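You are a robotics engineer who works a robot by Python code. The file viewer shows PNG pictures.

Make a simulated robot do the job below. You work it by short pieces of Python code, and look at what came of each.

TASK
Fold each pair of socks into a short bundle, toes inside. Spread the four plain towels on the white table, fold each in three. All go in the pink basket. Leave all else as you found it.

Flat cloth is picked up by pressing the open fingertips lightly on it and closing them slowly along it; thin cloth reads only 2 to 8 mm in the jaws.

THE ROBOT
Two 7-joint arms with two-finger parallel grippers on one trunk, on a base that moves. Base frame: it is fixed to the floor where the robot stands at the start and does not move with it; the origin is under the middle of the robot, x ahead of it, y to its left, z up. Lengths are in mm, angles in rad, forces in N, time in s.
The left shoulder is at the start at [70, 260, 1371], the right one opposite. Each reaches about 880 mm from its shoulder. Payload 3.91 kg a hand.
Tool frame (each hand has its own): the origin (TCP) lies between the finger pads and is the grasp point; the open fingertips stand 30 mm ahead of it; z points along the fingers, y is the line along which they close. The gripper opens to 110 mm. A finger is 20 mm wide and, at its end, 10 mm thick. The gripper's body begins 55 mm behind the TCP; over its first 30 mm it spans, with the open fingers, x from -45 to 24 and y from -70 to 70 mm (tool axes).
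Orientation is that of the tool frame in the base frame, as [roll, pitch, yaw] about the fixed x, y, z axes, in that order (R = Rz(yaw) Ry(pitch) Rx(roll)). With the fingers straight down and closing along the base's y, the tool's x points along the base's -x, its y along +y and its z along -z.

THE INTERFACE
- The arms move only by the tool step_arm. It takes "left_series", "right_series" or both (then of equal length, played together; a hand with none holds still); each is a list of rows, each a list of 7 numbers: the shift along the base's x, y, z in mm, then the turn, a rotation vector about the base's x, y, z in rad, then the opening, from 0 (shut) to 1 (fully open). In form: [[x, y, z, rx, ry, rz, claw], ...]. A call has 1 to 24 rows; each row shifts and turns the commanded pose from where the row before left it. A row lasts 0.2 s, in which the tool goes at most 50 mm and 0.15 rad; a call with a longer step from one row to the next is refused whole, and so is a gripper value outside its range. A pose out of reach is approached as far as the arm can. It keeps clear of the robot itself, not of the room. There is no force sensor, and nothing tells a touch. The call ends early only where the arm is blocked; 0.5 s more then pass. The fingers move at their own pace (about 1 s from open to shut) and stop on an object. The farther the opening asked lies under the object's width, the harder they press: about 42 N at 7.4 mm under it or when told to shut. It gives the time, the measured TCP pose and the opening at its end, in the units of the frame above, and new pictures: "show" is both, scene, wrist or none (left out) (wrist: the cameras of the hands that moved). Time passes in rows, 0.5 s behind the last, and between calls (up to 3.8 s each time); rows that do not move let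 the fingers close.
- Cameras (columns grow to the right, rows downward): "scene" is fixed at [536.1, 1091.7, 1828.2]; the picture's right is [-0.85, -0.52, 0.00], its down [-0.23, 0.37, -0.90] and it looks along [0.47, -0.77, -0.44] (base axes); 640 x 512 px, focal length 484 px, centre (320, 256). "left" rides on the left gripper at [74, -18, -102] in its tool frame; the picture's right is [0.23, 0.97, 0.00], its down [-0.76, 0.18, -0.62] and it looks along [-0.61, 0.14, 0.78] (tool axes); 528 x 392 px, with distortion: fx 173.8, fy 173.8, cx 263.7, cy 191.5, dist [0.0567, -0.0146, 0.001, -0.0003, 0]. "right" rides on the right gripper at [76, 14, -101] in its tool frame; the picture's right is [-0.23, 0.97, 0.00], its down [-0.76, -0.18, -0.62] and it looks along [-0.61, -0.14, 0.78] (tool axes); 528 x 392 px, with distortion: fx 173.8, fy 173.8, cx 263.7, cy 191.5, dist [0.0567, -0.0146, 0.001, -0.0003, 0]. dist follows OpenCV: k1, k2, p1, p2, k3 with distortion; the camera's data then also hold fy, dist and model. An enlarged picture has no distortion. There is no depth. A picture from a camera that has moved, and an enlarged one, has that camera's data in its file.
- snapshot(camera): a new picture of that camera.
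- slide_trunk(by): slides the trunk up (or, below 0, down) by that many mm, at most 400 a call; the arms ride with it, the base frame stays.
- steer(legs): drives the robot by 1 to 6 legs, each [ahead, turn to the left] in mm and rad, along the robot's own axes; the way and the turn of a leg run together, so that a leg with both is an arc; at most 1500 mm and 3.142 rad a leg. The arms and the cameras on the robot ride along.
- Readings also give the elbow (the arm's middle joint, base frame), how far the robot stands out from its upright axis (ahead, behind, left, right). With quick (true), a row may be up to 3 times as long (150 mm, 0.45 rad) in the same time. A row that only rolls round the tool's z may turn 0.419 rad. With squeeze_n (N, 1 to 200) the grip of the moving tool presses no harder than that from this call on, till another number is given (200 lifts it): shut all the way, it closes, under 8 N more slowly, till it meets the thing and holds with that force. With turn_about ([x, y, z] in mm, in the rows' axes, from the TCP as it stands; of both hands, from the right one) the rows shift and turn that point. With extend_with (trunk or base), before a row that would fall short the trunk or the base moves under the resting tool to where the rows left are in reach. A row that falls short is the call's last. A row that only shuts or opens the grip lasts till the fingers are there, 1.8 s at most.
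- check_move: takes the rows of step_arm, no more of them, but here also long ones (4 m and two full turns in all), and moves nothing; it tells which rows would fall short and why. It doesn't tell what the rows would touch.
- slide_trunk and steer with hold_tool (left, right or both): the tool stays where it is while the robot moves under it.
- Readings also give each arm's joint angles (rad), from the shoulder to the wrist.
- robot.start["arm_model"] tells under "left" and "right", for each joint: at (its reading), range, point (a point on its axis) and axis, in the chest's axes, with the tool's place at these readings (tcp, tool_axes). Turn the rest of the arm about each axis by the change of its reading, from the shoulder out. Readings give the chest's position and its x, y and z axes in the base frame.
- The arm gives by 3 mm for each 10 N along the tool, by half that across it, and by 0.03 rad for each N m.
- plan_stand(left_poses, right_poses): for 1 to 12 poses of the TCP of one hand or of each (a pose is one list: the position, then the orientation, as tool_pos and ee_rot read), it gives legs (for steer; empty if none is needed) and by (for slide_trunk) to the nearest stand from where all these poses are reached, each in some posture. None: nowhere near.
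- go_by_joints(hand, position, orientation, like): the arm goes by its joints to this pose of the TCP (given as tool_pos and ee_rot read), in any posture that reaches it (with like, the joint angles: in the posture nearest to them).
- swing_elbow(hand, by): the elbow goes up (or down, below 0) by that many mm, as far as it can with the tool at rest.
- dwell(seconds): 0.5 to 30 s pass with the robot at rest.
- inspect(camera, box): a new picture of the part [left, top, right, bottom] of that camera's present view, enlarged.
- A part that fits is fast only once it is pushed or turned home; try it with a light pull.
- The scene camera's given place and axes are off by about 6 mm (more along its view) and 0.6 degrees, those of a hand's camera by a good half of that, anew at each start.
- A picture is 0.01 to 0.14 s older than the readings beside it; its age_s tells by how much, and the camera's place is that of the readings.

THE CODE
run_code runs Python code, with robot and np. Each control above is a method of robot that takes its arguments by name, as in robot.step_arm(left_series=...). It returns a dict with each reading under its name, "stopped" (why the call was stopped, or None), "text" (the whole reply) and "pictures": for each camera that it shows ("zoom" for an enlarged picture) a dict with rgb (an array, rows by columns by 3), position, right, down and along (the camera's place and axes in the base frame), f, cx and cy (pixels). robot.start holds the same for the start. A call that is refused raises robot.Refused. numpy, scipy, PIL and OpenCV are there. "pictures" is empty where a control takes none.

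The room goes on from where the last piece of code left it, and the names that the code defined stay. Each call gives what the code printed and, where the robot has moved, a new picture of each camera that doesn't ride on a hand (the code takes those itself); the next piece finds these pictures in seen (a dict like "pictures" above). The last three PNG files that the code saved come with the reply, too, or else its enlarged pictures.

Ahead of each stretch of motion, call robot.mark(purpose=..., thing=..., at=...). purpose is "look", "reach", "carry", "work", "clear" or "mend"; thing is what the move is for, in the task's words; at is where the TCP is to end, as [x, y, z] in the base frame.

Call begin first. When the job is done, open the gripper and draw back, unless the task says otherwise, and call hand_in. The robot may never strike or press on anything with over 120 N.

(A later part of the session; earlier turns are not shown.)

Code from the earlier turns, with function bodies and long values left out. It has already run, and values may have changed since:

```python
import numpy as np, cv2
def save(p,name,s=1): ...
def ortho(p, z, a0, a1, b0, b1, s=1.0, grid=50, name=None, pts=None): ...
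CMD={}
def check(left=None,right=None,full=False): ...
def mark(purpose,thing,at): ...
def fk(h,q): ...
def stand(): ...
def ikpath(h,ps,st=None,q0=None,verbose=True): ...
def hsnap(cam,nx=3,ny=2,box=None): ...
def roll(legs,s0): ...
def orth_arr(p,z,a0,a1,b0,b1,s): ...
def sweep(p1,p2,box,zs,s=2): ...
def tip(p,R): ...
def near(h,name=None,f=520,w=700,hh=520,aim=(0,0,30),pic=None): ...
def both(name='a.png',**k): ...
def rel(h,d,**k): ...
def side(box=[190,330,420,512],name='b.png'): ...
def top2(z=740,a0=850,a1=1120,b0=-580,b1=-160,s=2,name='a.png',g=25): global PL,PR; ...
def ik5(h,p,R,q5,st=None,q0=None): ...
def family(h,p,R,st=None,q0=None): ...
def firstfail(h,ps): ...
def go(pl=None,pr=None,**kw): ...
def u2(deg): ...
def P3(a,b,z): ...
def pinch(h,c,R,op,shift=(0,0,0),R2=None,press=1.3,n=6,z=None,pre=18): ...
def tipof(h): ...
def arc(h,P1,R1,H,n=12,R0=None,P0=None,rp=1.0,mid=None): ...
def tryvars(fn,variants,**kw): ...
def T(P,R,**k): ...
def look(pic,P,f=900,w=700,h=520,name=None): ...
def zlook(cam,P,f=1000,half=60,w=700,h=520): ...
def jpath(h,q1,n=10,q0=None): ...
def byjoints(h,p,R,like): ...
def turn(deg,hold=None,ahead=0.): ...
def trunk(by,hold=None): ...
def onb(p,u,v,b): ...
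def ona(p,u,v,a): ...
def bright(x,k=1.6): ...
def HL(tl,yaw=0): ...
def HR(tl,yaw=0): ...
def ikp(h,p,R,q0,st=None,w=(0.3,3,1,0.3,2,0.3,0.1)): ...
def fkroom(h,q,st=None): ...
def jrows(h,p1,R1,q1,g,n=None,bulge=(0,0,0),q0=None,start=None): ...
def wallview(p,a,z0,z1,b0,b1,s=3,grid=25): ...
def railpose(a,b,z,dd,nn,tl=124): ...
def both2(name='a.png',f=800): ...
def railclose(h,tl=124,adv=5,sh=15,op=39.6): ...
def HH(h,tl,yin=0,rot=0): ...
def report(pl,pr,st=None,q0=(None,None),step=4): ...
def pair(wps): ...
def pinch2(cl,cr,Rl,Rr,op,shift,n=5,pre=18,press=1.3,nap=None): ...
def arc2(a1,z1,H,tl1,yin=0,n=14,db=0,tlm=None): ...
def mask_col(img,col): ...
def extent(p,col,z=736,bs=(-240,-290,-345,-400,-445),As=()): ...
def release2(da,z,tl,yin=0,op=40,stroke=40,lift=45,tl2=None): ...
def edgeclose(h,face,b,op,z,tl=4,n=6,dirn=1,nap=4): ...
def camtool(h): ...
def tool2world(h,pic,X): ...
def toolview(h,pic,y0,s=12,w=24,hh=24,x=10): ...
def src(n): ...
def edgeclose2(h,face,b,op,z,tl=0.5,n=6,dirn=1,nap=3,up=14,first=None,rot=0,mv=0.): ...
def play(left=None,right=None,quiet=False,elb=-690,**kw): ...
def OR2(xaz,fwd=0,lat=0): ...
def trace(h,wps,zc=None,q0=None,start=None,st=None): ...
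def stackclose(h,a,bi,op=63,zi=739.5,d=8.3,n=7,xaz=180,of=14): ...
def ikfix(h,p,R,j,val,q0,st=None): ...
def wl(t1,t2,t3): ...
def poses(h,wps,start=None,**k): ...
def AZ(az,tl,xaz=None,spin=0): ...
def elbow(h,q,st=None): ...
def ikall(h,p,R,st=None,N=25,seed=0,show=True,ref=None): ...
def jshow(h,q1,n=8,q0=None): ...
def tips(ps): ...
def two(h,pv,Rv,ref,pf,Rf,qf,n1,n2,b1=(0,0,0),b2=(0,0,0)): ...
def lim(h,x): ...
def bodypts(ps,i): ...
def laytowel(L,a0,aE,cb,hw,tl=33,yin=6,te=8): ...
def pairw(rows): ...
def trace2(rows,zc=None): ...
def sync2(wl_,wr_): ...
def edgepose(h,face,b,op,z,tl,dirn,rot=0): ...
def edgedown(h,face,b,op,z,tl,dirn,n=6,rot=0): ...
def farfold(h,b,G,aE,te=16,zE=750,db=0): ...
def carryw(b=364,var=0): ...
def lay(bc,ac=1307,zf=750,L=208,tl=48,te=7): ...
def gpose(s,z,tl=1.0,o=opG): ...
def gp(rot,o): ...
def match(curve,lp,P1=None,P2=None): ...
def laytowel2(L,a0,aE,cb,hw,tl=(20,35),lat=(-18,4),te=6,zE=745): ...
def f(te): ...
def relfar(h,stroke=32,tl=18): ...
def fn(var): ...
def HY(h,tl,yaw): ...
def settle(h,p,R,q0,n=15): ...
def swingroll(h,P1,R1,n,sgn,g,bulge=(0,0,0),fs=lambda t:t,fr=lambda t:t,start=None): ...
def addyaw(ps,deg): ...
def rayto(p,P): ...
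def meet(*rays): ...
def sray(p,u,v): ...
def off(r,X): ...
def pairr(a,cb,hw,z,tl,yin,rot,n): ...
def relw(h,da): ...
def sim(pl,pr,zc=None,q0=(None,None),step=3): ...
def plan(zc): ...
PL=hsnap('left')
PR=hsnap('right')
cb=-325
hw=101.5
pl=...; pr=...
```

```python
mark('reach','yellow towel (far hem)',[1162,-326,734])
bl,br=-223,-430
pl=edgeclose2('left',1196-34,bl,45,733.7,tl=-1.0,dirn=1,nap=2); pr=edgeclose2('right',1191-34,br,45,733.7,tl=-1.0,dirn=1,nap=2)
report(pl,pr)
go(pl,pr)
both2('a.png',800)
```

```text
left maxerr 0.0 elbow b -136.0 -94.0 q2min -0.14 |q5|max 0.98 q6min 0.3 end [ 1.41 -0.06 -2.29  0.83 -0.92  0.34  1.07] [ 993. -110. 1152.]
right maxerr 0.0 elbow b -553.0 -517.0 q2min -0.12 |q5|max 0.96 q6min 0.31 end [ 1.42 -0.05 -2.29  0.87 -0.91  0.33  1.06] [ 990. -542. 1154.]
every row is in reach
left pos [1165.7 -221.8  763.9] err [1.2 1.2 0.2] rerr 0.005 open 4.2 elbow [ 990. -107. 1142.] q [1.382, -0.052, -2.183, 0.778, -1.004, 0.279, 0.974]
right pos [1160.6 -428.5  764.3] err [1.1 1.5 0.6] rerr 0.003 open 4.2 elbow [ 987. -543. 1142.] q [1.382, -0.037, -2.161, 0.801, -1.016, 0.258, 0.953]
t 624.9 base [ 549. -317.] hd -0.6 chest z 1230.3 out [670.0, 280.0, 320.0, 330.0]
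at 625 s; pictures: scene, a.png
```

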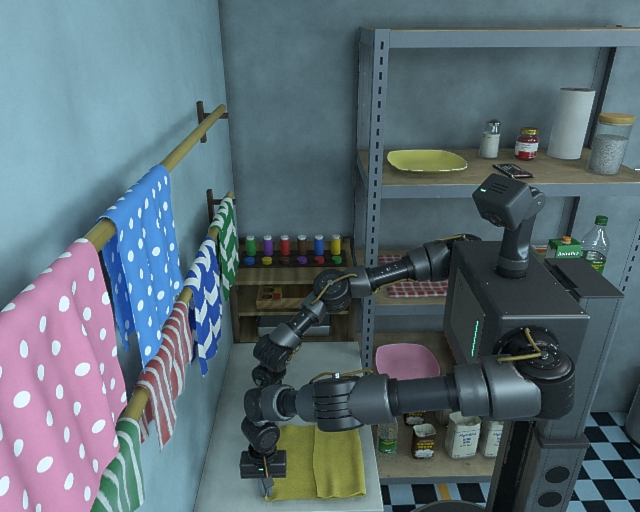

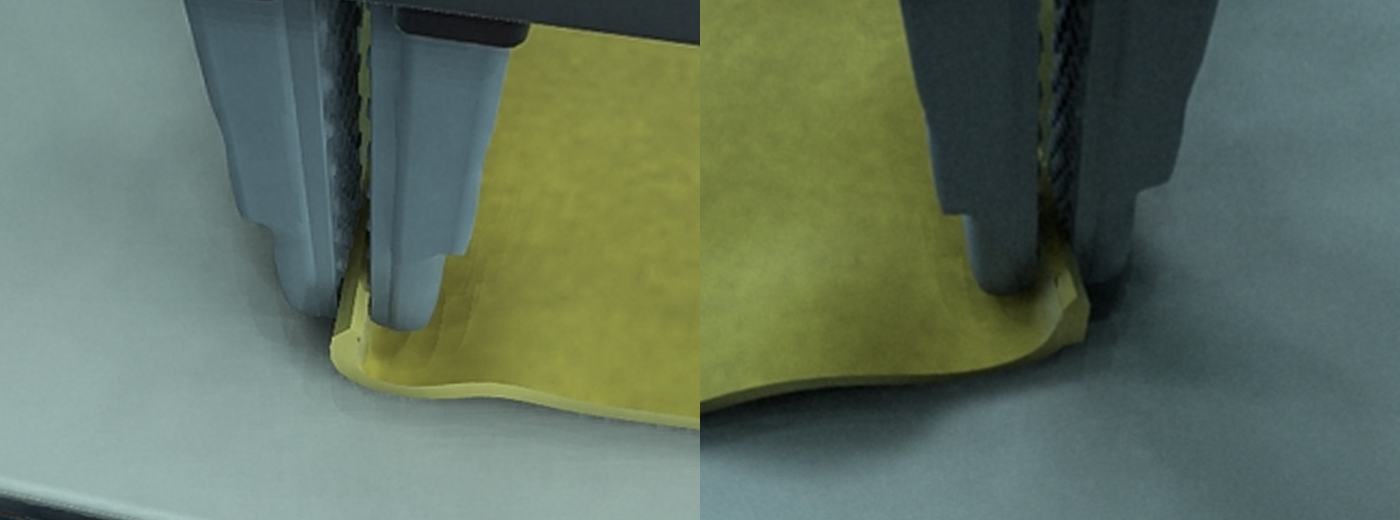

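```python
mark('work','yellow towel (second fold)',[943,-326,751])
def tf(h,b,da):
    return [T([a+da,b,z],HH(h,t),n=n) for a,z,t,n in[(1148,756,1,2),(1110,797,4,2),(1072,832,8,2),(1050,838,11,1),(1016,817,14,2),(980,783,17,2),(942,751,18,2)]]
pl,pr=sync2(tf('left',bl+1,2),tf('right',br+1,-1))
report(pl,pr)
go(pl,pr)
ps=side([270,440,390,512],'b.png')
top2(z=741,a0=860,a1=1120,b0=-500,b1=-160,s=2,name='a.png')
```

```text
left maxerr 0.0 elbow b -90.0 -11.0 q2min -0.0 |q5|max 1.23 q6min -0.74 end [ 1.38  0.07 -2.19  2.05 -1.23 -0.74  2.02] [ 994.  -60. 1142.]
right maxerr 0.0 elbow b -641.0 -561.0 q2min 0.01 |q5|max 1.23 q6min -0.75 end [ 1.37  0.1  -2.18  2.06 -1.23 -0.75  1.98] [ 987. -596. 1139.]
every row is in reach
left pos [ 935.5 -220.2  778.8] err [ 0.8  1.8 -0.7] rerr 0.010 open 3.8 elbow [ 992.  -50. 1136.] q [1.363, 0.101, -2.155, 2.047, -1.239, -0.74, 1.986]
right pos [ 932.  -427.4  780. ] err [0.3 1.6 0.5] rerr 0.006 open 4.2 elbow [ 986. -598. 1135.] q [1.361, 0.112, -2.152, 2.061, -1.25, -0.75, 1.97]
t 628.1 base [ 549. -317.] hd -0.6 chest z 1230.5 out [510.0, 280.0, 350.0, 360.0]
at 628 s; pictures: scene, b.png, a.png
```

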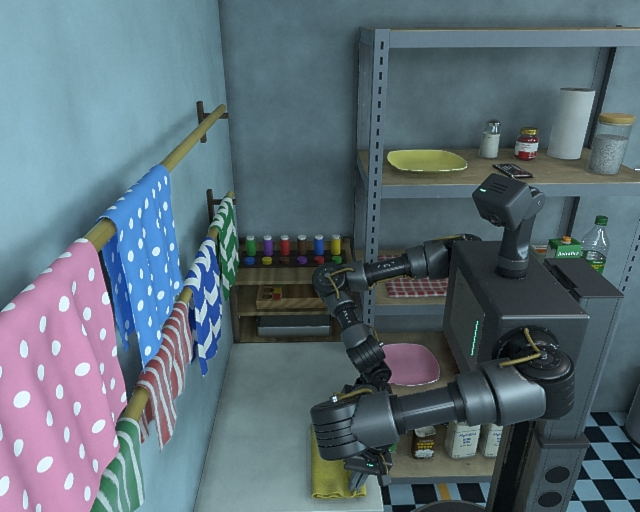

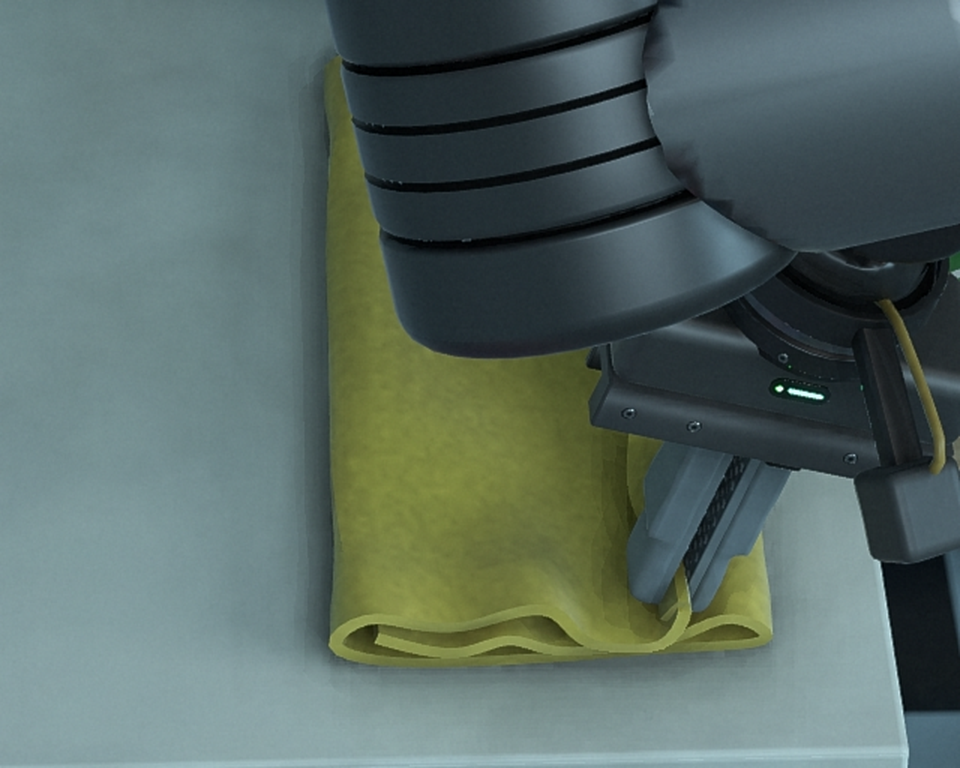

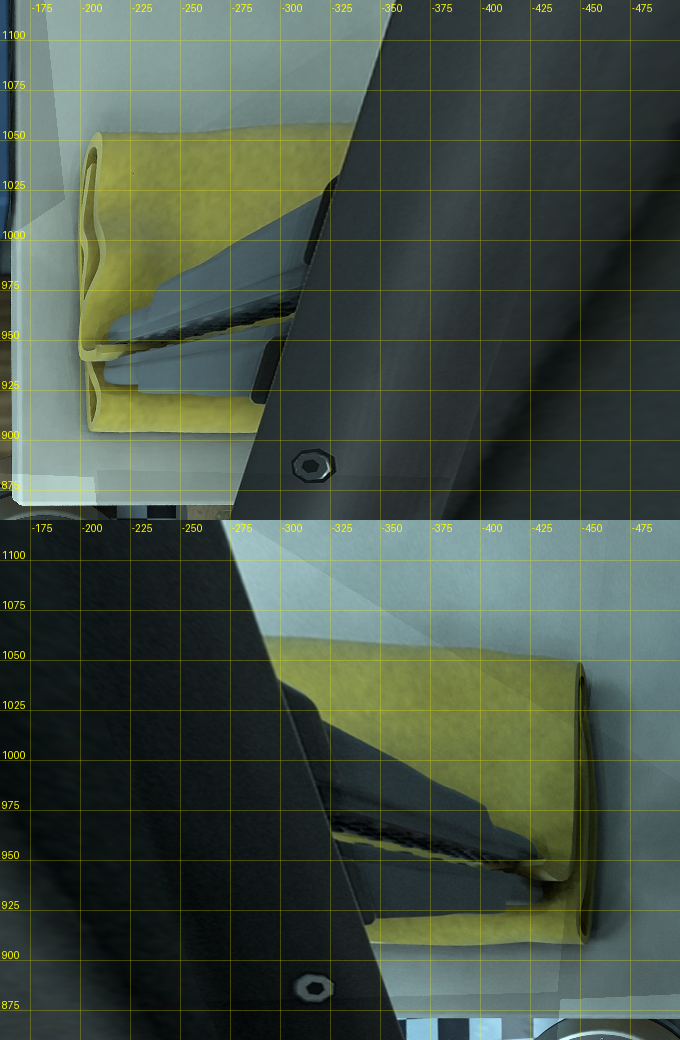

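```python
mark('clear','yellow towel',[990,-326,812])
def relf(h,pre,stroke=34,tl=18):
    a,b,z=tipof(h); a-=pre
    return [T([a,b,z+1],HH(h,tl),n=1),T([a-4,b,z+2],HH(h,tl),g=0.15,n=1),T([a-14,b,z+4],HH(h,tl),g=0.32,n=2),T([a-stroke-8,b,z+8],HH(h,tl-4),n=2),T([a-stroke-6,b,z+36],HH(h,tl-3),n=1),T([965,b,815],HH(h,tl),n=2)]
pl,pr=sync2(relf('left',5),relf('right',0))
report(pl,pr)
go(pl,pr)
ps=side([270,410,390,512],'b.png')
top2(z=741,a0=860,a1=1120,b0=-500,b1=-160,s=2,name='a.png')
```

```text
left maxerr 0.0 elbow b -88.0 -50.0 q2min 0.0 |q5|max 1.37 q6min -0.76 end [ 1.52  0.11 -2.08  2.15 -1.31 -0.6   2.07] [1003.  -50. 1196.]
right maxerr 0.0 elbow b -606.0 -572.0 q2min 0.04 |q5|max 1.36 q6min -0.77 end [ 1.52  0.13 -2.08  2.16 -1.3  -0.61  2.03] [ 996. -606. 1195.]
every row is in reach
left pos [ 956.6 -221.   843.8] err [0.9 1.  0.3] rerr 0.004 open 34.9 elbow [1004.  -60. 1217.] q [1.585, 0.073, -2.168, 2.155, -1.201, -0.585, 2.073]
right pos [ 955.8 -428.   844.1] err [0.  1.  0.6] rerr 0.003 open 35.2 elbow [ 998. -592. 1216.] q [1.581, 0.094, -2.164, 2.161, -1.201, -0.592, 2.037]
t 630.3 base [ 549. -317.] hd -0.6 chest z 1229.7 out [520.0, 280.0, 340.0, 350.0]
at 630 s; pictures: scene, b.png, a.png
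```

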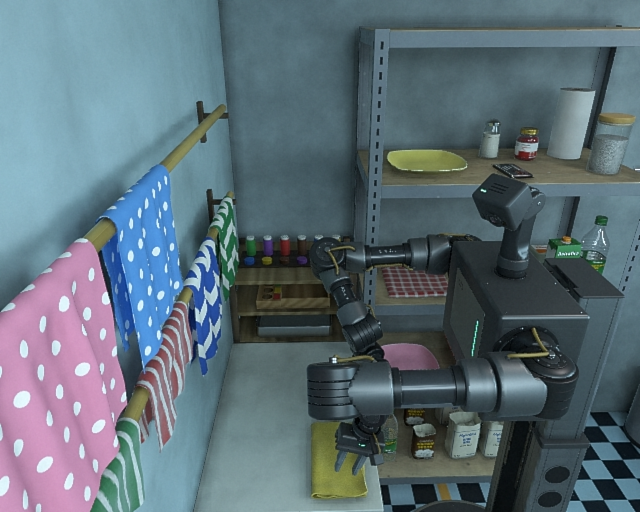

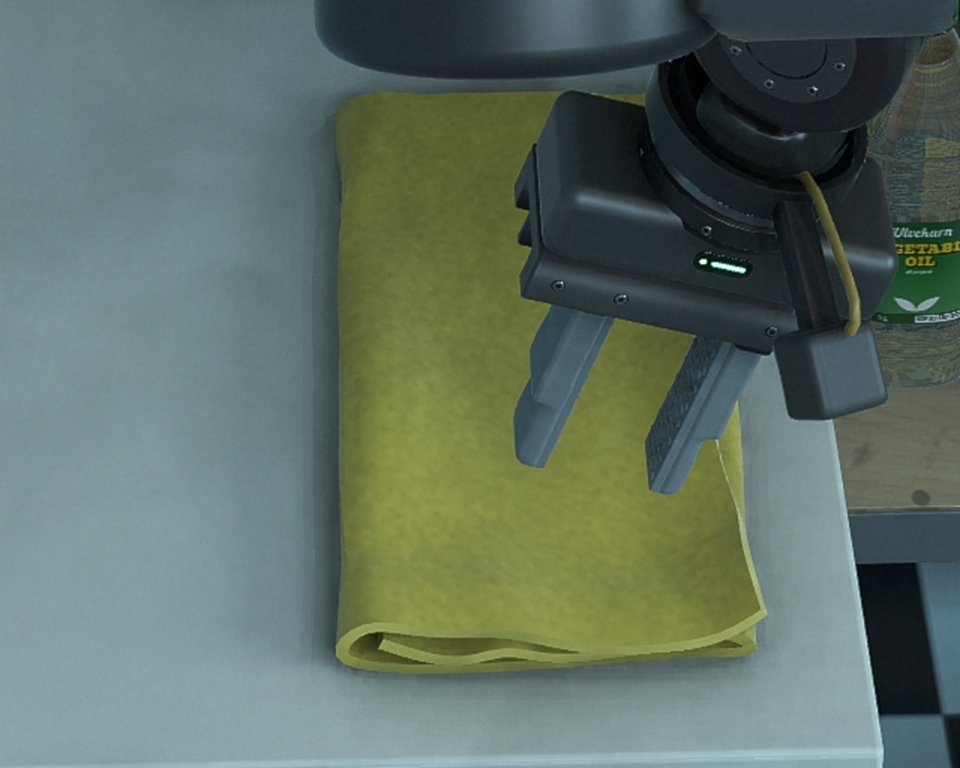

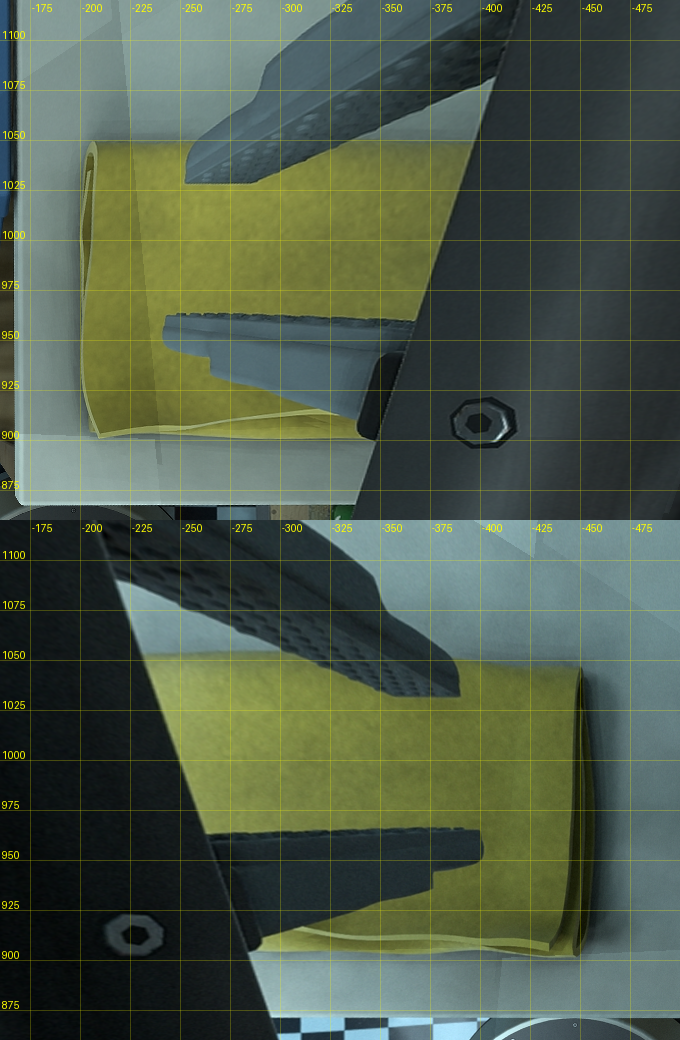

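```python
aY,bE=977,-201
def planpick(zc,bc=322,var=0,xaz=181):
    dz=zc-stand()[3]; save_={h:list(CMD[h]) for h in CMD}
    for h in CMD: CMD[h]=[CMD[h][0]+[0,0,dz],CMD[h][1],CMD[h][2]]
    try:
        pl=poses('left',[T([aY,bE-18,845],OR2(138,12,-6),g=.5,n=7),T([aY,bE-20,765],OR2(xaz,4,-8),g=64/110,n=7)])
        pr=poses('right',[T([1060,-500,815+dz],HH('right',12,0),g=.5,n=6)])
        CMD['left']=pl[-1]; x=stackclose('left',aY,bE-52,op=64,zi=739.8,d=8.6); pl+=x; CMD['left']=pl[-1]
        c=tipof('left'); x=poses('left',[T([c[0],c[1]-3,775],OR2(180,4,-15),n=3),T([c[0]+20,c[1]-18,860],OR2(178,10,-16),n=4)]); pl+=x; CMD['left']=pl[-1]
        w=carryw(bc,var); w[0]['p']=tip(P3(1045,-280,955),w[0]['R']); w[-1]=T([1250,bc,1085],OR2(270,49,0),n=8); pl+=poses('left',w)
    finally:
        for h in CMD: CMD[h]=save_[h]
    return pl,pr
for zc in (1300,1345,1390):
    print(zc); pl,pr=planpick(zc); sim(pl,pr,zc,step=5)
```

```text
1300
   left [ 973. -220.  856.] [ 1.49  0.21 -2.11  2.05 -1.08 -0.56  2.38] 0.0 [ 997.   -9. 1253.]
   left [ 977. -219.  811.] [ 1.35  0.29 -2.05  1.9  -0.99 -0.51  2.69] 0.0 [ 983.   20. 1206.]
   left [ 977. -221.  744.] [ 1.2   0.3  -2.    1.62 -0.9  -0.34  2.83] 0.0 [ 964.   23. 1154.]
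   left [ 977. -233.  736.] [ 1.17  0.33 -2.    1.61 -0.81 -0.33  2.76] 0.0 [ 958.   32. 1144.]
   left [ 977. -246.  738.] [ 1.16  0.33 -1.98  1.61 -0.77 -0.32  2.73] 0.0 [ 956.   34. 1141.]
   left [ 982. -253.  796.] [ 1.25  0.36 -1.95  1.81 -0.85 -0.45  2.88] 0.0 [ 967.   43. 1174.]
   left [1021. -272.  907.] [ 1.23  0.39 -1.51  1.96 -1.27 -0.51  2.97] 0.0 [ 966.   53. 1179.]
   left [1084. -214. 1015.] [ 1.35  0.55 -1.28  1.99 -1.41 -0.35  2.94] 0.0 [ 958.  108. 1233.]
   left [1149.  -59. 1061.] [ 1.38  0.85 -1.19  1.91 -1.37 -0.32  2.91] 0.0 [ 895.  203. 1259.]
   left [1206.  119. 1072.] [ 1.32  1.07 -1.13  1.65 -1.18 -0.35  2.89] 0.0 [ 831.  257. 1262.]
   left [1238.  263. 1081.] [ 1.23  1.18 -1.05  1.3  -0.91 -0.17  2.91] 0.0 [ 793.  278. 1257.]
   left [1250.  322. 1085.] [ 1.22  1.16 -1.03  1.1  -0.85 -0.09  2.93] 0.0 [ 798.  275. 1255.]
   right [1044. -488.  885.] [ 1.61  0.35 -2.14  1.93 -1.02 -0.37  1.51] 0.0 [ 982. -688. 1299.]
   right [1060. -500.  885.] [ 1.62  0.37 -2.14  1.87 -0.99 -0.32  1.43] 0.0 [ 979. -698. 1301.]
1345
   left [ 973. -220.  869.] [ 1.41  0.22 -2.13  1.98 -1.03 -0.6   2.3 ] 0.0 [ 993.   -7. 1271.]
   left [ 977. -219.  811.] [ 1.25  0.29 -2.06  1.78 -0.91 -0.55  2.56] 0.0 [ 971.   20. 1215.]
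   left [ 977. -221.  744.] [ 1.1   0.28 -1.99  1.48 -0.84 -0.35  2.7 ] 0.0 [ 949.   15. 1164.]
   left [ 977. -233.  736.] [ 1.07  0.3  -1.98  1.46 -0.75 -0.32  2.64] 0.0 [ 943.   23. 1156.]
   left [ 977. -246.  738.] [ 1.06  0.31 -1.97  1.46 -0.71 -0.3   2.61] 0.0 [ 941.   25. 1154.]
   left [ 982. -253.  796.] [ 1.14  0.35 -1.94  1.69 -0.78 -0.46  2.75] 0.0 [ 953.   40. 1183.]
   left [1021. -272.  907.] [ 1.34  0.37 -1.86  1.89 -0.92 -0.49  2.92] 0.0 [ 977.   45. 1253.]
   left [1084. -214. 1015.] [ 1.54  0.56 -1.77  1.98 -0.99 -0.34  2.92] 0.0 [ 963.  111. 1329.]
   left [1149.  -59. 1061.] [ 1.61  0.88 -1.74  1.92 -0.97 -0.3   2.92] 0.0 [ 892.  209. 1351.]
   left [1206.  119. 1072.] [ 1.58  1.09 -1.71  1.66 -0.84 -0.28  2.96] 0.0 [ 830.  260. 1343.]
   left [1238.  263. 1081.] [ 1.29  1.19 -1.35  1.31 -0.7  -0.11  2.97] 0.0 [ 792.  279. 1306.]
   left [1250.  322. 1085.] [ 1.2   1.16 -1.19  1.09 -0.69 -0.03  2.97] 0.0 [ 797.  274. 1291.]
   right [1044. -488.  930.] [ 1.61  0.35 -2.14  1.93 -1.02 -0.37  1.51] 0.0 [ 982. -688. 1344.]
   right [1060. -500.  930.] [ 1.62  0.37 -2.14  1.87 -0.99 -0.32  1.43] 0.0 [ 979. -698. 1346.]
1390
   left [ 973. -220.  882.] [ 1.35  0.22 -2.15  1.9  -0.97 -0.64  2.2 ] 0.0 [ 986.   -6. 1290.]
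   left [ 977. -219.  811.] [ 1.15  0.28 -2.07  1.65 -0.82 -0.56  2.42] 0.0 [ 958.   17. 1226.]
   left [ 977. -221.  744.] [ 1.    0.25 -1.98  1.31 -0.78 -0.33  2.58] 0.0 [ 932.    3. 1177.]
   left [ 977. -233.  736.] [ 0.97  0.26 -1.97  1.29 -0.69 -0.29  2.52] 0.0 [ 926.    8. 1170.]
   left [ 977. -246.  738.] [ 0.96  0.27 -1.96  1.29 -0.65 -0.27  2.5 ] 0.0 [ 924.   10. 1168.]
   left [ 982. -253.  796.] [ 1.04  0.33 -1.93  1.55 -0.7  -0.45  2.61] 0.0 [ 937.   33. 1196.]
   left [1021. -272.  907.] [ 1.23  0.37 -1.85  1.79 -0.85 -0.53  2.78] 0.0 [ 965.   45. 1259.]
   left [1084. -214. 1015.] [ 1.43  0.55 -1.76  1.91 -0.93 -0.41  2.82] 0.0 [ 959.  110. 1335.]
   left [1149.  -59. 1061.] [ 1.49  0.87 -1.72  1.88 -0.89 -0.36  2.83] 0.0 [ 893.  208. 1364.]
   left [1206.  119. 1072.] [ 1.45  1.08 -1.68  1.62 -0.74 -0.31  2.89] 0.0 [ 831.  257. 1362.]
   left [1238.  263. 1081.] [ 1.24  1.17 -1.44  1.27 -0.57 -0.08  2.97] 0.0 [ 796.  275. 1337.]
   left [1250.  322. 1085.] [ 1.13  1.13 -1.23  1.05 -0.57  0.    2.97] 0.0 [ 801.  269. 1319.]
   right [1044. -488.  975.] [ 1.61  0.35 -2.14  1.93 -1.02 -0.37  1.51] 0.0 [ 982. -688. 1389.]
   right [1060. -500.  975.] [ 1.62  0.37 -2.14  1.87 -0.99 -0.32  1.43] 0.0 [ 979. -698. 1391.]
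at 630 s; pictures: none, as the robot has not moved
```

```python
for zc in (1270,1290,1310):
    pl,pr=planpick(zc); s=stand(); st=(s[0],s[1],s[2],zc)
    x=poses('left',lay(322,ac=1305,zf=768)+[T([1088,322,790],OR2(270,9,0),n=2),T([1110,322,910],OR2(270,22,0),n=4)],start=pl[-1])
    o=ikpath('left',pl+x,st,None,verbose=False)
    e=np.array([k[1] for k in o]); Qs=np.array([k[0] for k in o])
    print(zc,'pick err %.1f'%e[:len(pl)].max(),'lay err %.1f'%e[len(pl):].max(),'q4min',Qs[:,3].min().round(2),'q5min',Qs[:,4].min().round(2),'q7 at grip',Qs[15:28,6].max().round(2))
```

```text
1270 pick err 7.4 lay err 0.1 q4min 0.4 q5min -1.44 q7 at grip 2.87
1290 pick err 1.9 lay err 0.2 q4min 0.35 q5min -1.44 q7 at grip 2.85
1310 pick err 0.0 lay err 0.2 q4min 0.31 q5min -1.28 q7 at grip 2.79
at 630 s; pictures: none, as the robot has not moved
```

```python
mark('reach','yellow towel (folded)',[aY,bE-20,765])
trunk(78)
pl=poses('left',[T([aY,bE-18,845],OR2(138,12,-6),g=.5,n=7),T([aY,bE-20,765],OR2(181,4,-8),g=64/110,n=7)])
pr=poses('right',[T([1075,-468,900],HH('right',14,0),g=.5,n=6)])
report(pl,pr)
go(pl,pr)
p=hsnap('left')
ortho(p,738,890,1070,-320,-150,4,10,name='a.png')
side([270,410,400,512],'b.png')
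```

```text
left pos [ 957.2 -220.5  920.8] err [0. 0. 0.] rerr 0.000 open 34.9 elbow [1003.  -61. 1295.] q [1.588, 0.073, -2.169, 2.161, -1.203, -0.585, 2.08]
right pos [ 957.  -427.7  921.5] err [0. 0. 0.] rerr 0.000 open 35.2 elbow [ 998. -592. 1294.] q [1.585, 0.094, -2.162, 2.164, -1.203, -0.59, 2.04]
t 631.9 base [ 549. -317.] hd -0.6 chest z 1306.0 out [520.0, 280.0, 340.0, 350.0]
left maxerr 0.0 elbow b -51.0 32.0 q2min 0.1 |q5|max 1.18 q6min -0.58 end [ 1.21  0.33 -2.    1.72 -0.91 -0.45  2.9 ] [ 966.   32. 1165.]
right maxerr 0.0 elbow b -667.0 -613.0 q2min 0.15 |q5|max 1.16 q6min -0.55 end [ 1.63  0.29 -2.12  1.83 -1.02 -0.32  1.48] [ 989. -667. 1311.]
every row is in reach
left pos [ 975.4 -216.8  794.1] err [ 0.5 -0.  -0.5] rerr 0.004 open 64.0 elbow [ 963.   33. 1164.] q [1.203, 0.326, -1.986, 1.709, -0.911, -0.447, 2.882]
right pos [1067.6 -468.2  930.1] err [-0.2 -0.2  1. ] rerr 0.004 open 55.0 elbow [ 988. -669. 1310.] q [1.616, 0.298, -2.112, 1.824, -1.026, -0.328, 1.475]
t 635.2 base [ 549. -317.] hd -0.6 chest z 1308.6 out [560.0, 280.0, 430.0, 420.0]
at 635 s; pictures: scene, a.png, b.png
```

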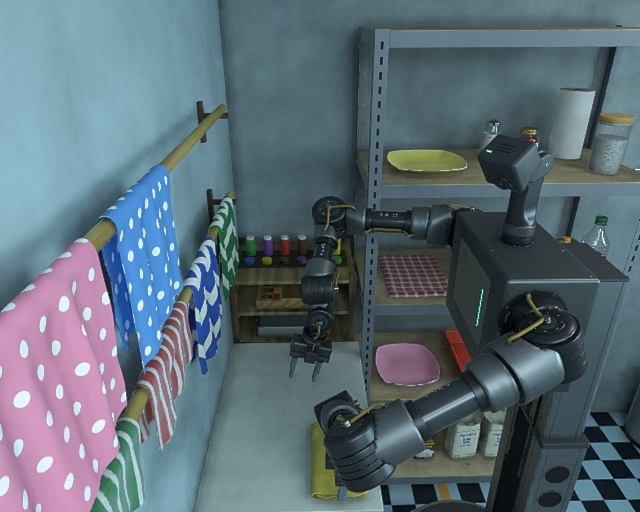

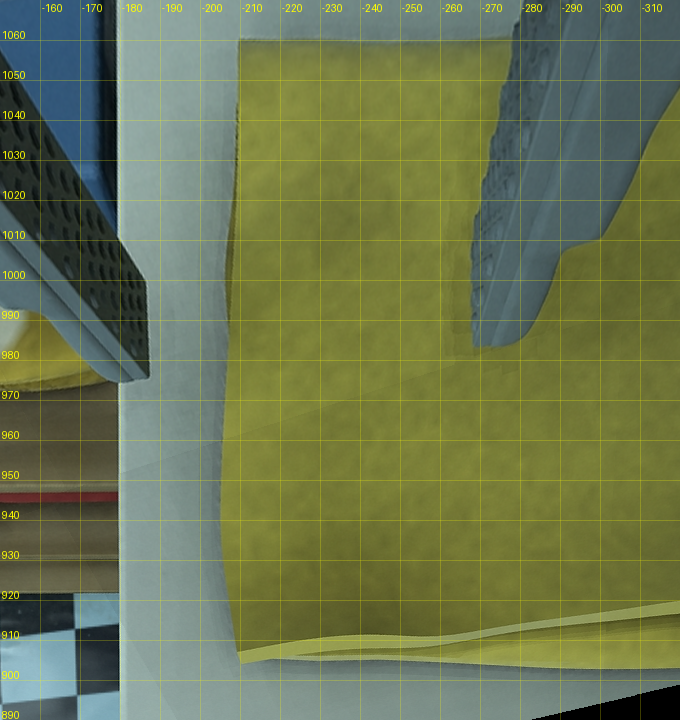

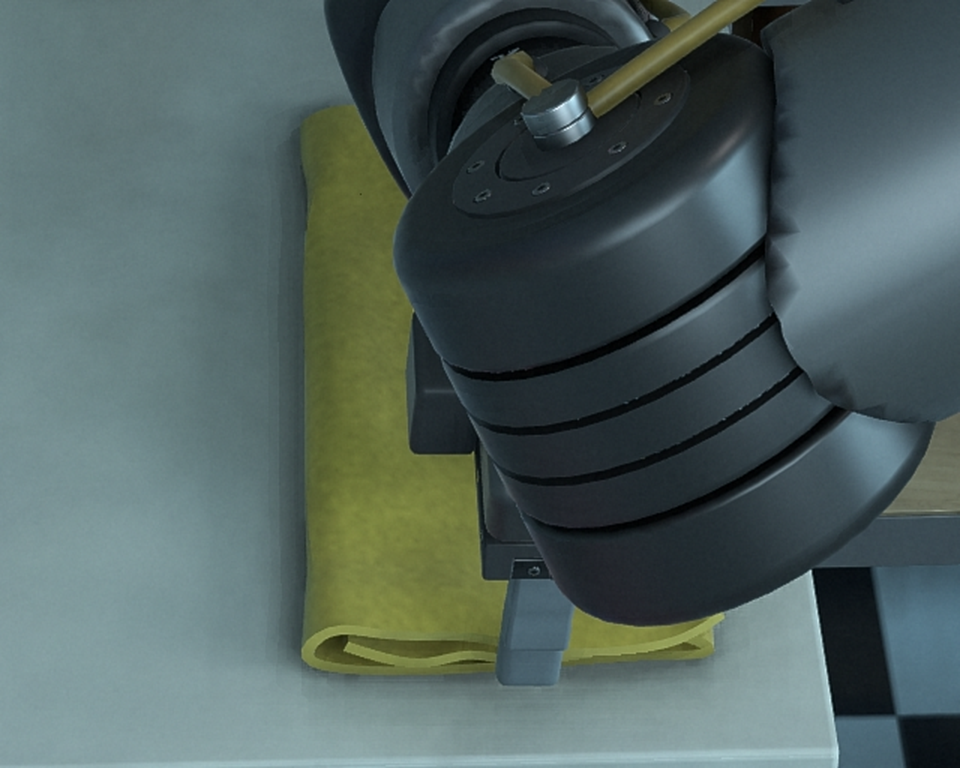

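```python
mark('reach','yellow towel (folded)',[aY,-247,740])
pl=stackclose('left',aY-1,-254,op=64,zi=739.8,d=8.6); report(pl,None)
go(pl)
p=hsnap('left',1,1,[150,60,380,240]); save(look(p,tipof('left'),f=800),'a.png')
side([290,440,390,512],'b.png')
```

```text
left maxerr 0.0 elbow b 20.0 40.0 q2min 0.29 |q5|max 0.9 q6min -0.35 end [ 1.13  0.33 -1.97  1.59 -0.76 -0.32  2.71] [ 953.   33. 1142.]
every row is in reach
left pos [ 976.1 -239.3  769.3] err [0.1 0.2 1.8] rerr 0.006 open 10.9 elbow [ 953.   32. 1144.] q [1.138, 0.326, -1.974, 1.59, -0.771, -0.325, 2.717]
right pos [1066.8 -468.1  929.9] err [-1.  -0.1  0.8] rerr 0.004 open 55.0 elbow [ 988. -669. 1309.] q [1.616, 0.298, -2.112, 1.826, -1.026, -0.33, 1.475]
t 638.5 base [ 549. -317.] hd -0.6 chest z 1308.7 out [560.0, 280.0, 430.0, 420.0]
at 639 s; pictures: scene, a.png, b.png
```

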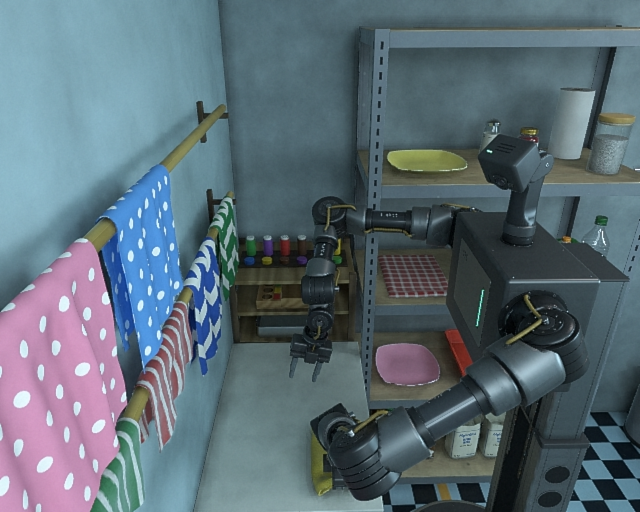

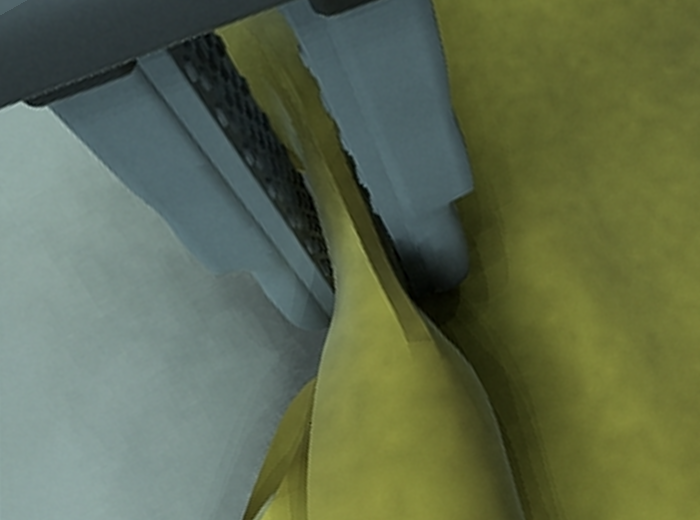

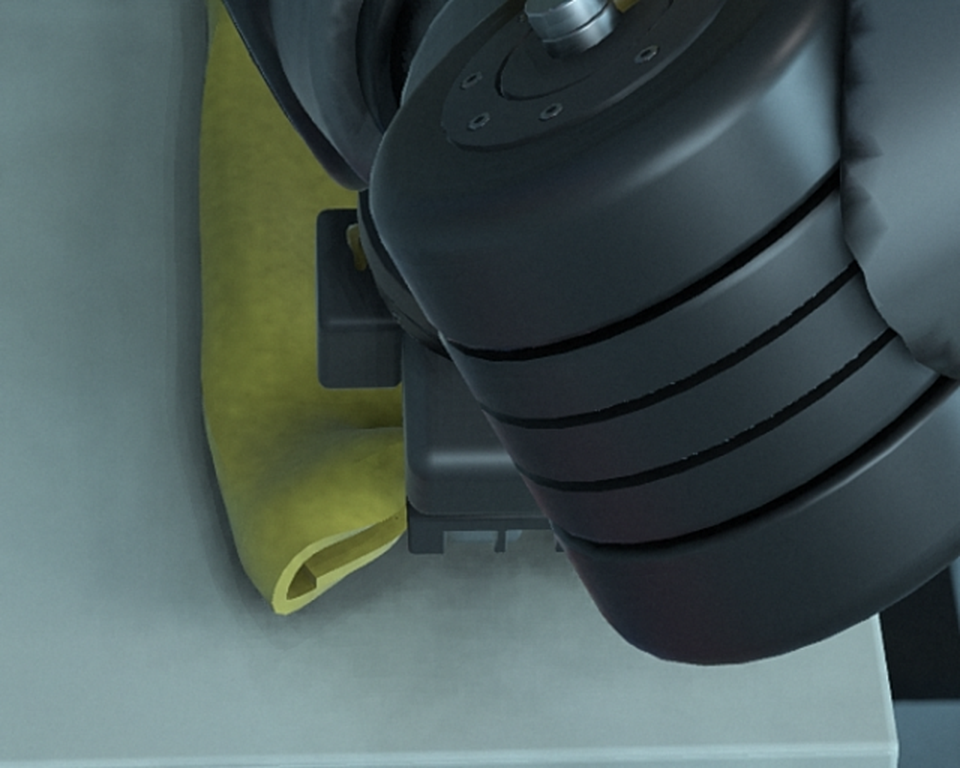

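```python
mark('carry','yellow towel (folded)',[1092,322,790])
c=tipof('left')
pl=poses('left',[T([c[0],c[1]-3,775],OR2(180,4,-15),n=3),T([c[0]+12,c[1]-20,860],OR2(177,8,-16),n=4)]); report(pl,None)
go(pl)
p=hsnap('left'); q_=hsnap('right')
save(np.hstack([look(p,tipof('left'),f=400)['rgb'],look(q_,np.array([985,-330,790.]),f=400)['rgb']]),'a.png')
side([270,400,400,512],'b.png')
```

```text
left maxerr 0.0 elbow b 36.0 43.0 q2min 0.34 |q5|max 1.02 q6min -0.48 end [ 1.29  0.36 -1.82  1.92 -1.02 -0.48  2.97] [ 974.   43. 1200.]
every row is in reach
left pos [ 983.8 -259.3  888.2] err [-0.2 -0.2 -0.4] rerr 0.003 open 10.2 elbow [ 980.   38. 1214.] q [1.34, 0.346, -1.894, 1.932, -0.956, -0.464, 2.997]
right pos [1067.  -468.1  929.9] err [-0.7 -0.1  0.8] rerr 0.004 open 55.0 elbow [ 988. -669. 1309.] q [1.62, 0.3, -2.11, 1.827, -1.028, -0.328, 1.477]
t 640.4 base [ 549. -317.] hd -0.6 chest z 1307.3 out [560.0, 280.0, 430.0, 420.0]
at 641 s; pictures: scene, a.png, b.png
```

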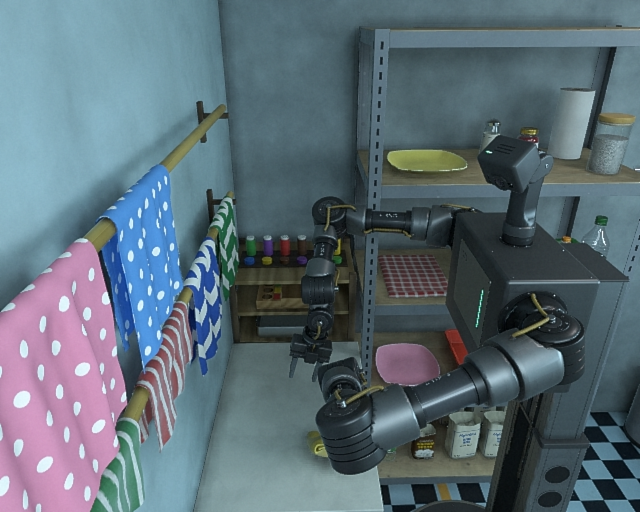

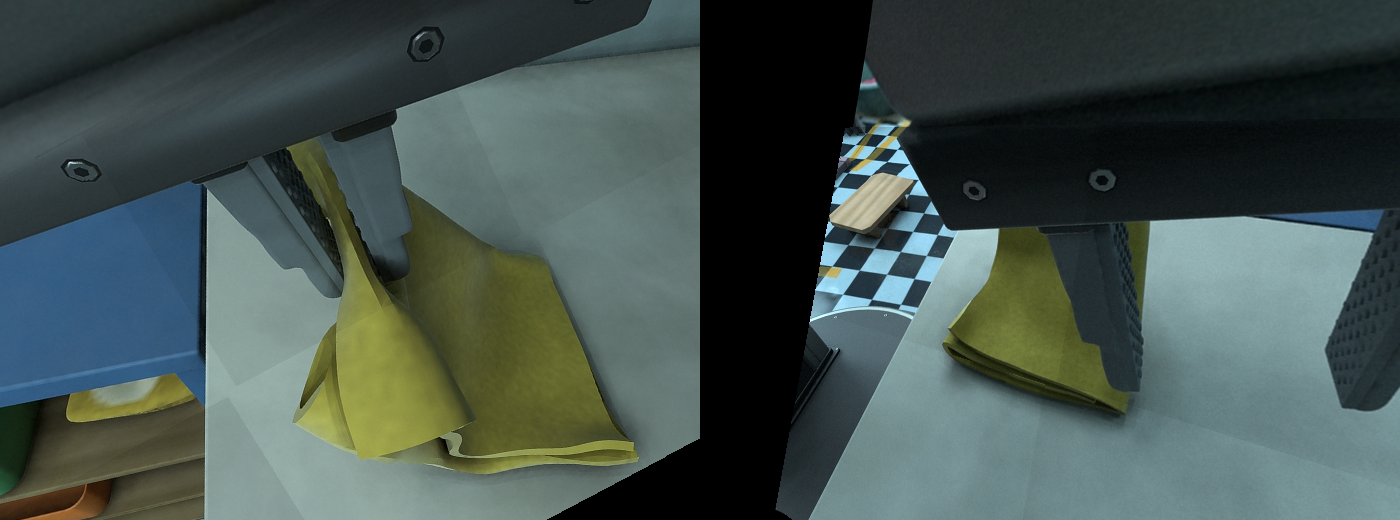

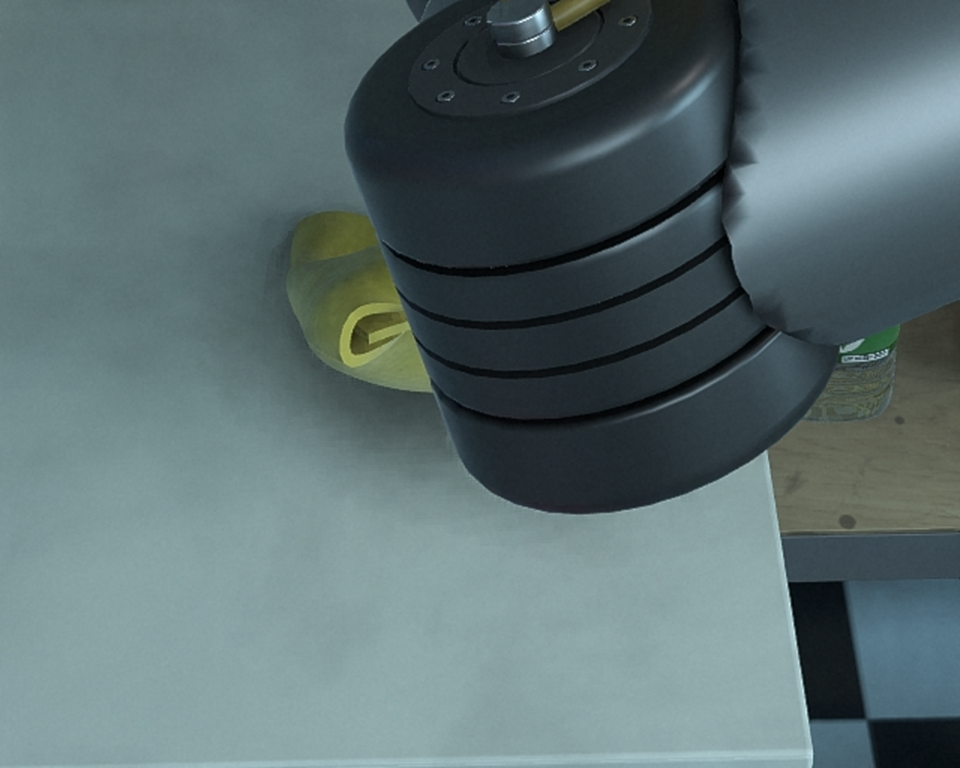

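```python
bc=326
def fn(var):
    w=carryw(bc,var); w[0]['p']=tip(P3(1040,-280,955),w[0]['R']); w[-1]=T([1250,bc,1078],OR2(270,49,0),n=8)
    return poses('left',w),None
for v in (0,2):
    pl,_=fn(v); print(v,len(pl)); report(pl,None); print(check(pl,None)['text'][:200])
```

```text
0 24
left maxerr 0.1 elbow b 49.0 278.0 q2min 0.38 |q5|max 1.43 q6min -0.51 end [ 1.18  1.15 -1.    1.08 -0.82 -0.08  2.9 ] [ 798.  274. 1255.]
every row is in reach
every row is in reach
2 24
left maxerr 12.0 elbow b -43.0 279.0 q2min 0.13 |q5|max 1.44 q6min -0.52 end [ 1.27  1.17 -1.19  1.1  -0.76 -0.04  2.97] [ 797.  277. 1268.]
left hand would fall short: row 3, 4 (row 3: joint 5, 7 at its end (1 is at the shoulder); short by 28.0 mm and 0.087 rad; another posture of the arm reaches the last pose; with extend_with the robot looks for a place from which the rows are in reach)
left hand would fall short: row 3, 4 (row 3: joint 5, 7 at its end (1 is at the shoulder); short by 28.0 mm and 0.087 rad; another posture of the arm reaches the last pose; with extend_with the robot
at 641 s; pictures: scene
```

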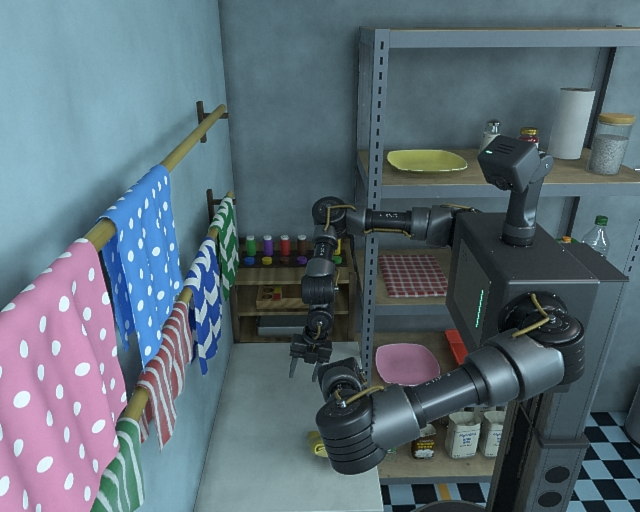

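```python
import itertools
best=[]
for t1,l1,x1,t2,l2,x2 in itertools.product((8,15),(-20,-27),(166,174),(14,20),(-20,-27),(174,182)):
    w=[T([1040,-280,955],OR2(x1,t1,l1),n=4),T([1110,-170,1055],OR2(x2,t2,l2),n=5),T([1200,90,1070],OR2(220,35,-5),n=7),T([1250,bc,1078],OR2(270,49,0),n=8)]
    pl=poses('left',w)
    if len(pl)>24: continue
    o=ikpath('left',pl,None,None,verbose=False); Qs=np.array([k[0] for k in o])
    best.append((min(1.466-abs(Qs[:18,4]).max(),0.3)+min(3.0-Qs[2:18,6].max(),0.3)-max(k[1] for k in o),(t1,l1,x1,t2,l2,x2),abs(Qs[:,4]).max().round(2),Qs[2:18,6].max().round(2),pl))
best.sort(key=lambda x:-x[0])
for b_ in best[:4]: print(b_[:4])
pl=best[0][4]; report(pl,None)
go(pl)
p=hsnap('left'); save(p,'a.png',2)
save(np.hstack([ortho(p,760,1000,1350,150,460,2,25),ortho(p,868,1000,1350,150,460,2,25)]),'b.png')
```

```text
(np.float64(0.31601726803215774), (15, -27, 174, 14, -20, 182), np.float64(1.1), np.float64(2.97))
(np.float64(0.31512999480914217), (15, -20, 166, 14, -20, 182), np.float64(1.11), np.float64(2.97))
(np.float64(0.31512999480914217), (15, -20, 166, 20, -27, 182), np.float64(1.04), np.float64(2.97))
(np.float64(0.3139080488640224), (15, -27, 174, 20, -27, 182), np.float64(1.04), np.float64(2.97))
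left maxerr 0.0 elbow b 52.0 281.0 q2min 0.39 |q5|max 1.1 q6min -0.46 end [ 1.27  1.17 -1.19  1.1  -0.76 -0.04  2.97] [ 797.  277. 1268.]
every row is in reach
left pos [1226.9  325.9 1097.5] err [-0.4 -0.1 -0.2] rerr 0.009 open 9.6 elbow [ 796.  278. 1276.] q [1.349, 1.182, -1.319, 1.107, -0.724, -0.002, 3.011]
right pos [1067.  -468.1  930. ] err [-0.7 -0.1  0.9] rerr 0.004 open 55.0 elbow [ 988. -669. 1309.] q [1.621, 0.3, -2.108, 1.829, -1.03, -0.326, 1.478]
t 646.0 base [ 549. -317.] hd -0.6 chest z 1306.3 out [700.0, 280.0, 700.0, 420.0]
at 647 s; pictures: scene, a.png, b.png
```

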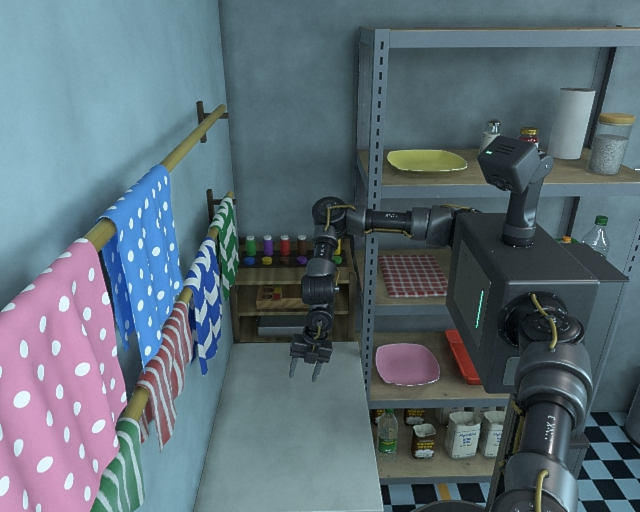

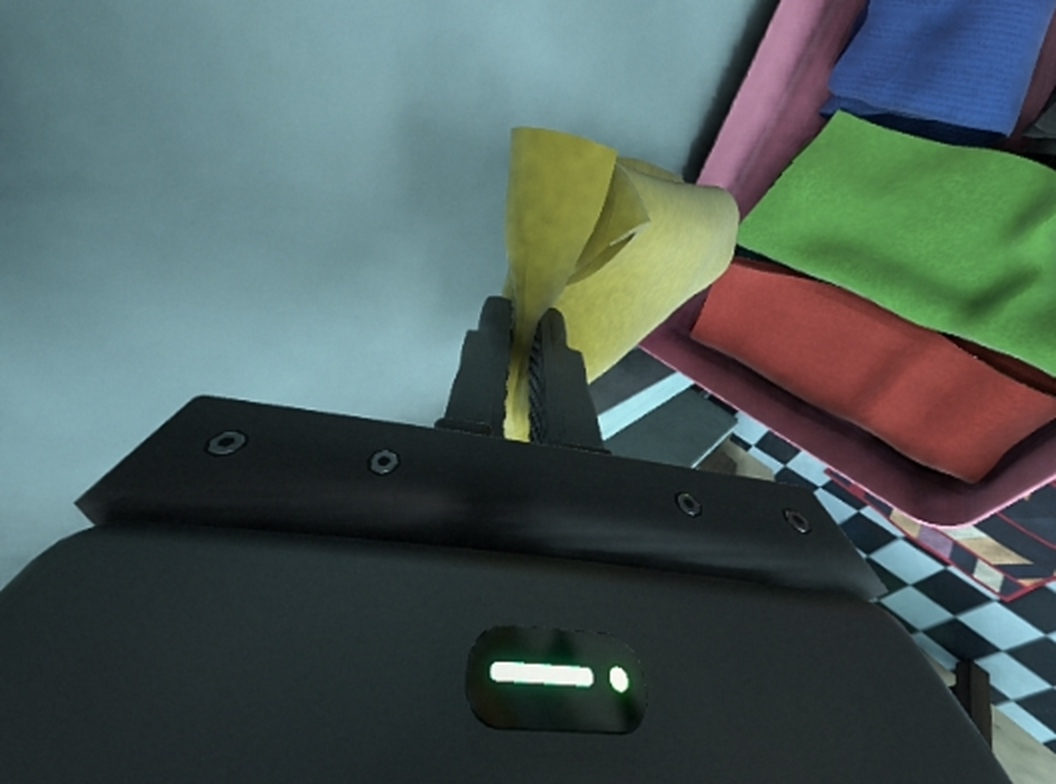

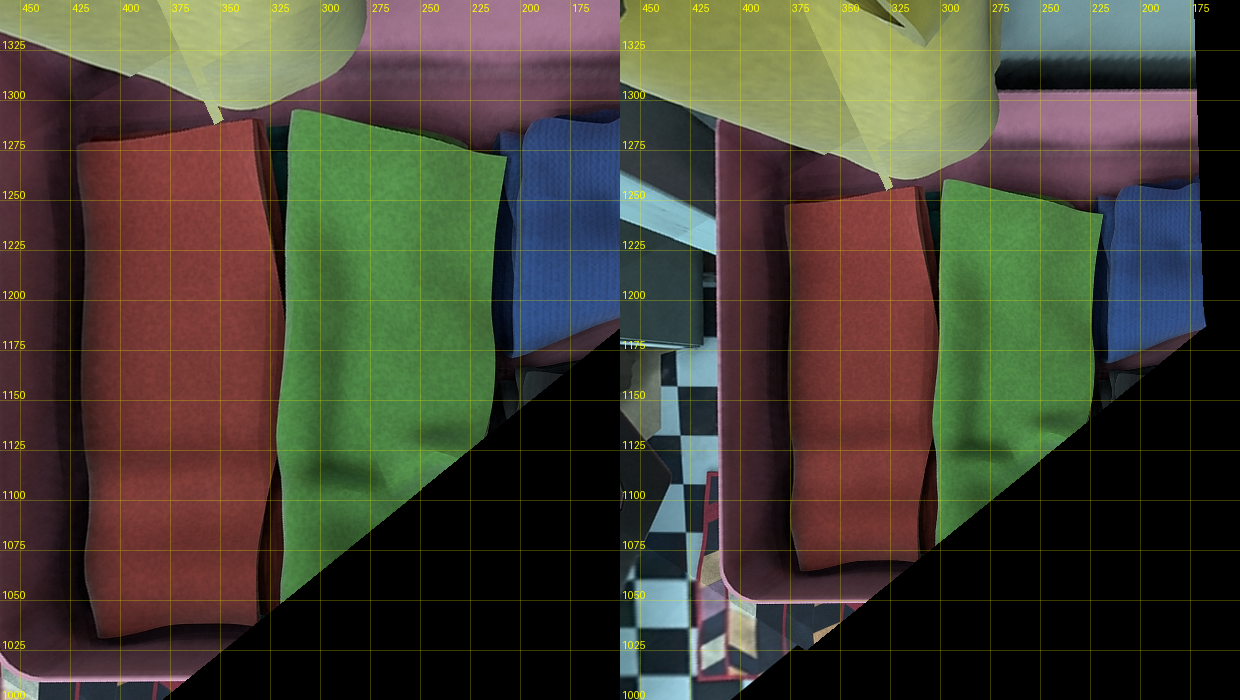

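```python
bc=320
w=lay(bc,ac=1302,zf=765)
pl=poses('left',w[:-1]); report(pl,None)
go(pl)
p=hsnap('left'); save(p,'a.png',2)
ortho(p,772,1000,1350,150,460,2,25,name='b.png'); print(tipof('left'))
```

```text
left maxerr 0.0 elbow b 250.0 285.0 q2min 1.04 |q5|max 0.92 q6min -0.08 end [ 0.9   1.04 -1.17  0.87 -0.92 -0.04  2.87] [ 805.  250. 1180.]
every row is in reach
left pos [1089.4  320.2  839.5] err [-0.3  0.2  0.6] rerr 0.005 open 9.0 elbow [ 801.  242. 1160.] q [0.77, 0.984, -0.822, 0.803, -1.023, -0.192, 2.693]
right pos [1066.6 -467.9  930.2] err [-1.2  0.1  1.1] rerr 0.004 open 55.0 elbow [ 988. -669. 1310.] q [1.616, 0.298, -2.112, 1.826, -1.026, -0.33, 1.475]
t 651.0 base [ 549. -317.] hd -0.6 chest z 1309.0 out [570.0, 280.0, 720.0, 420.0]
[1098.54529905  320.          810.24563169]
at 651 s; pictures: scene, a.png, b.png
```

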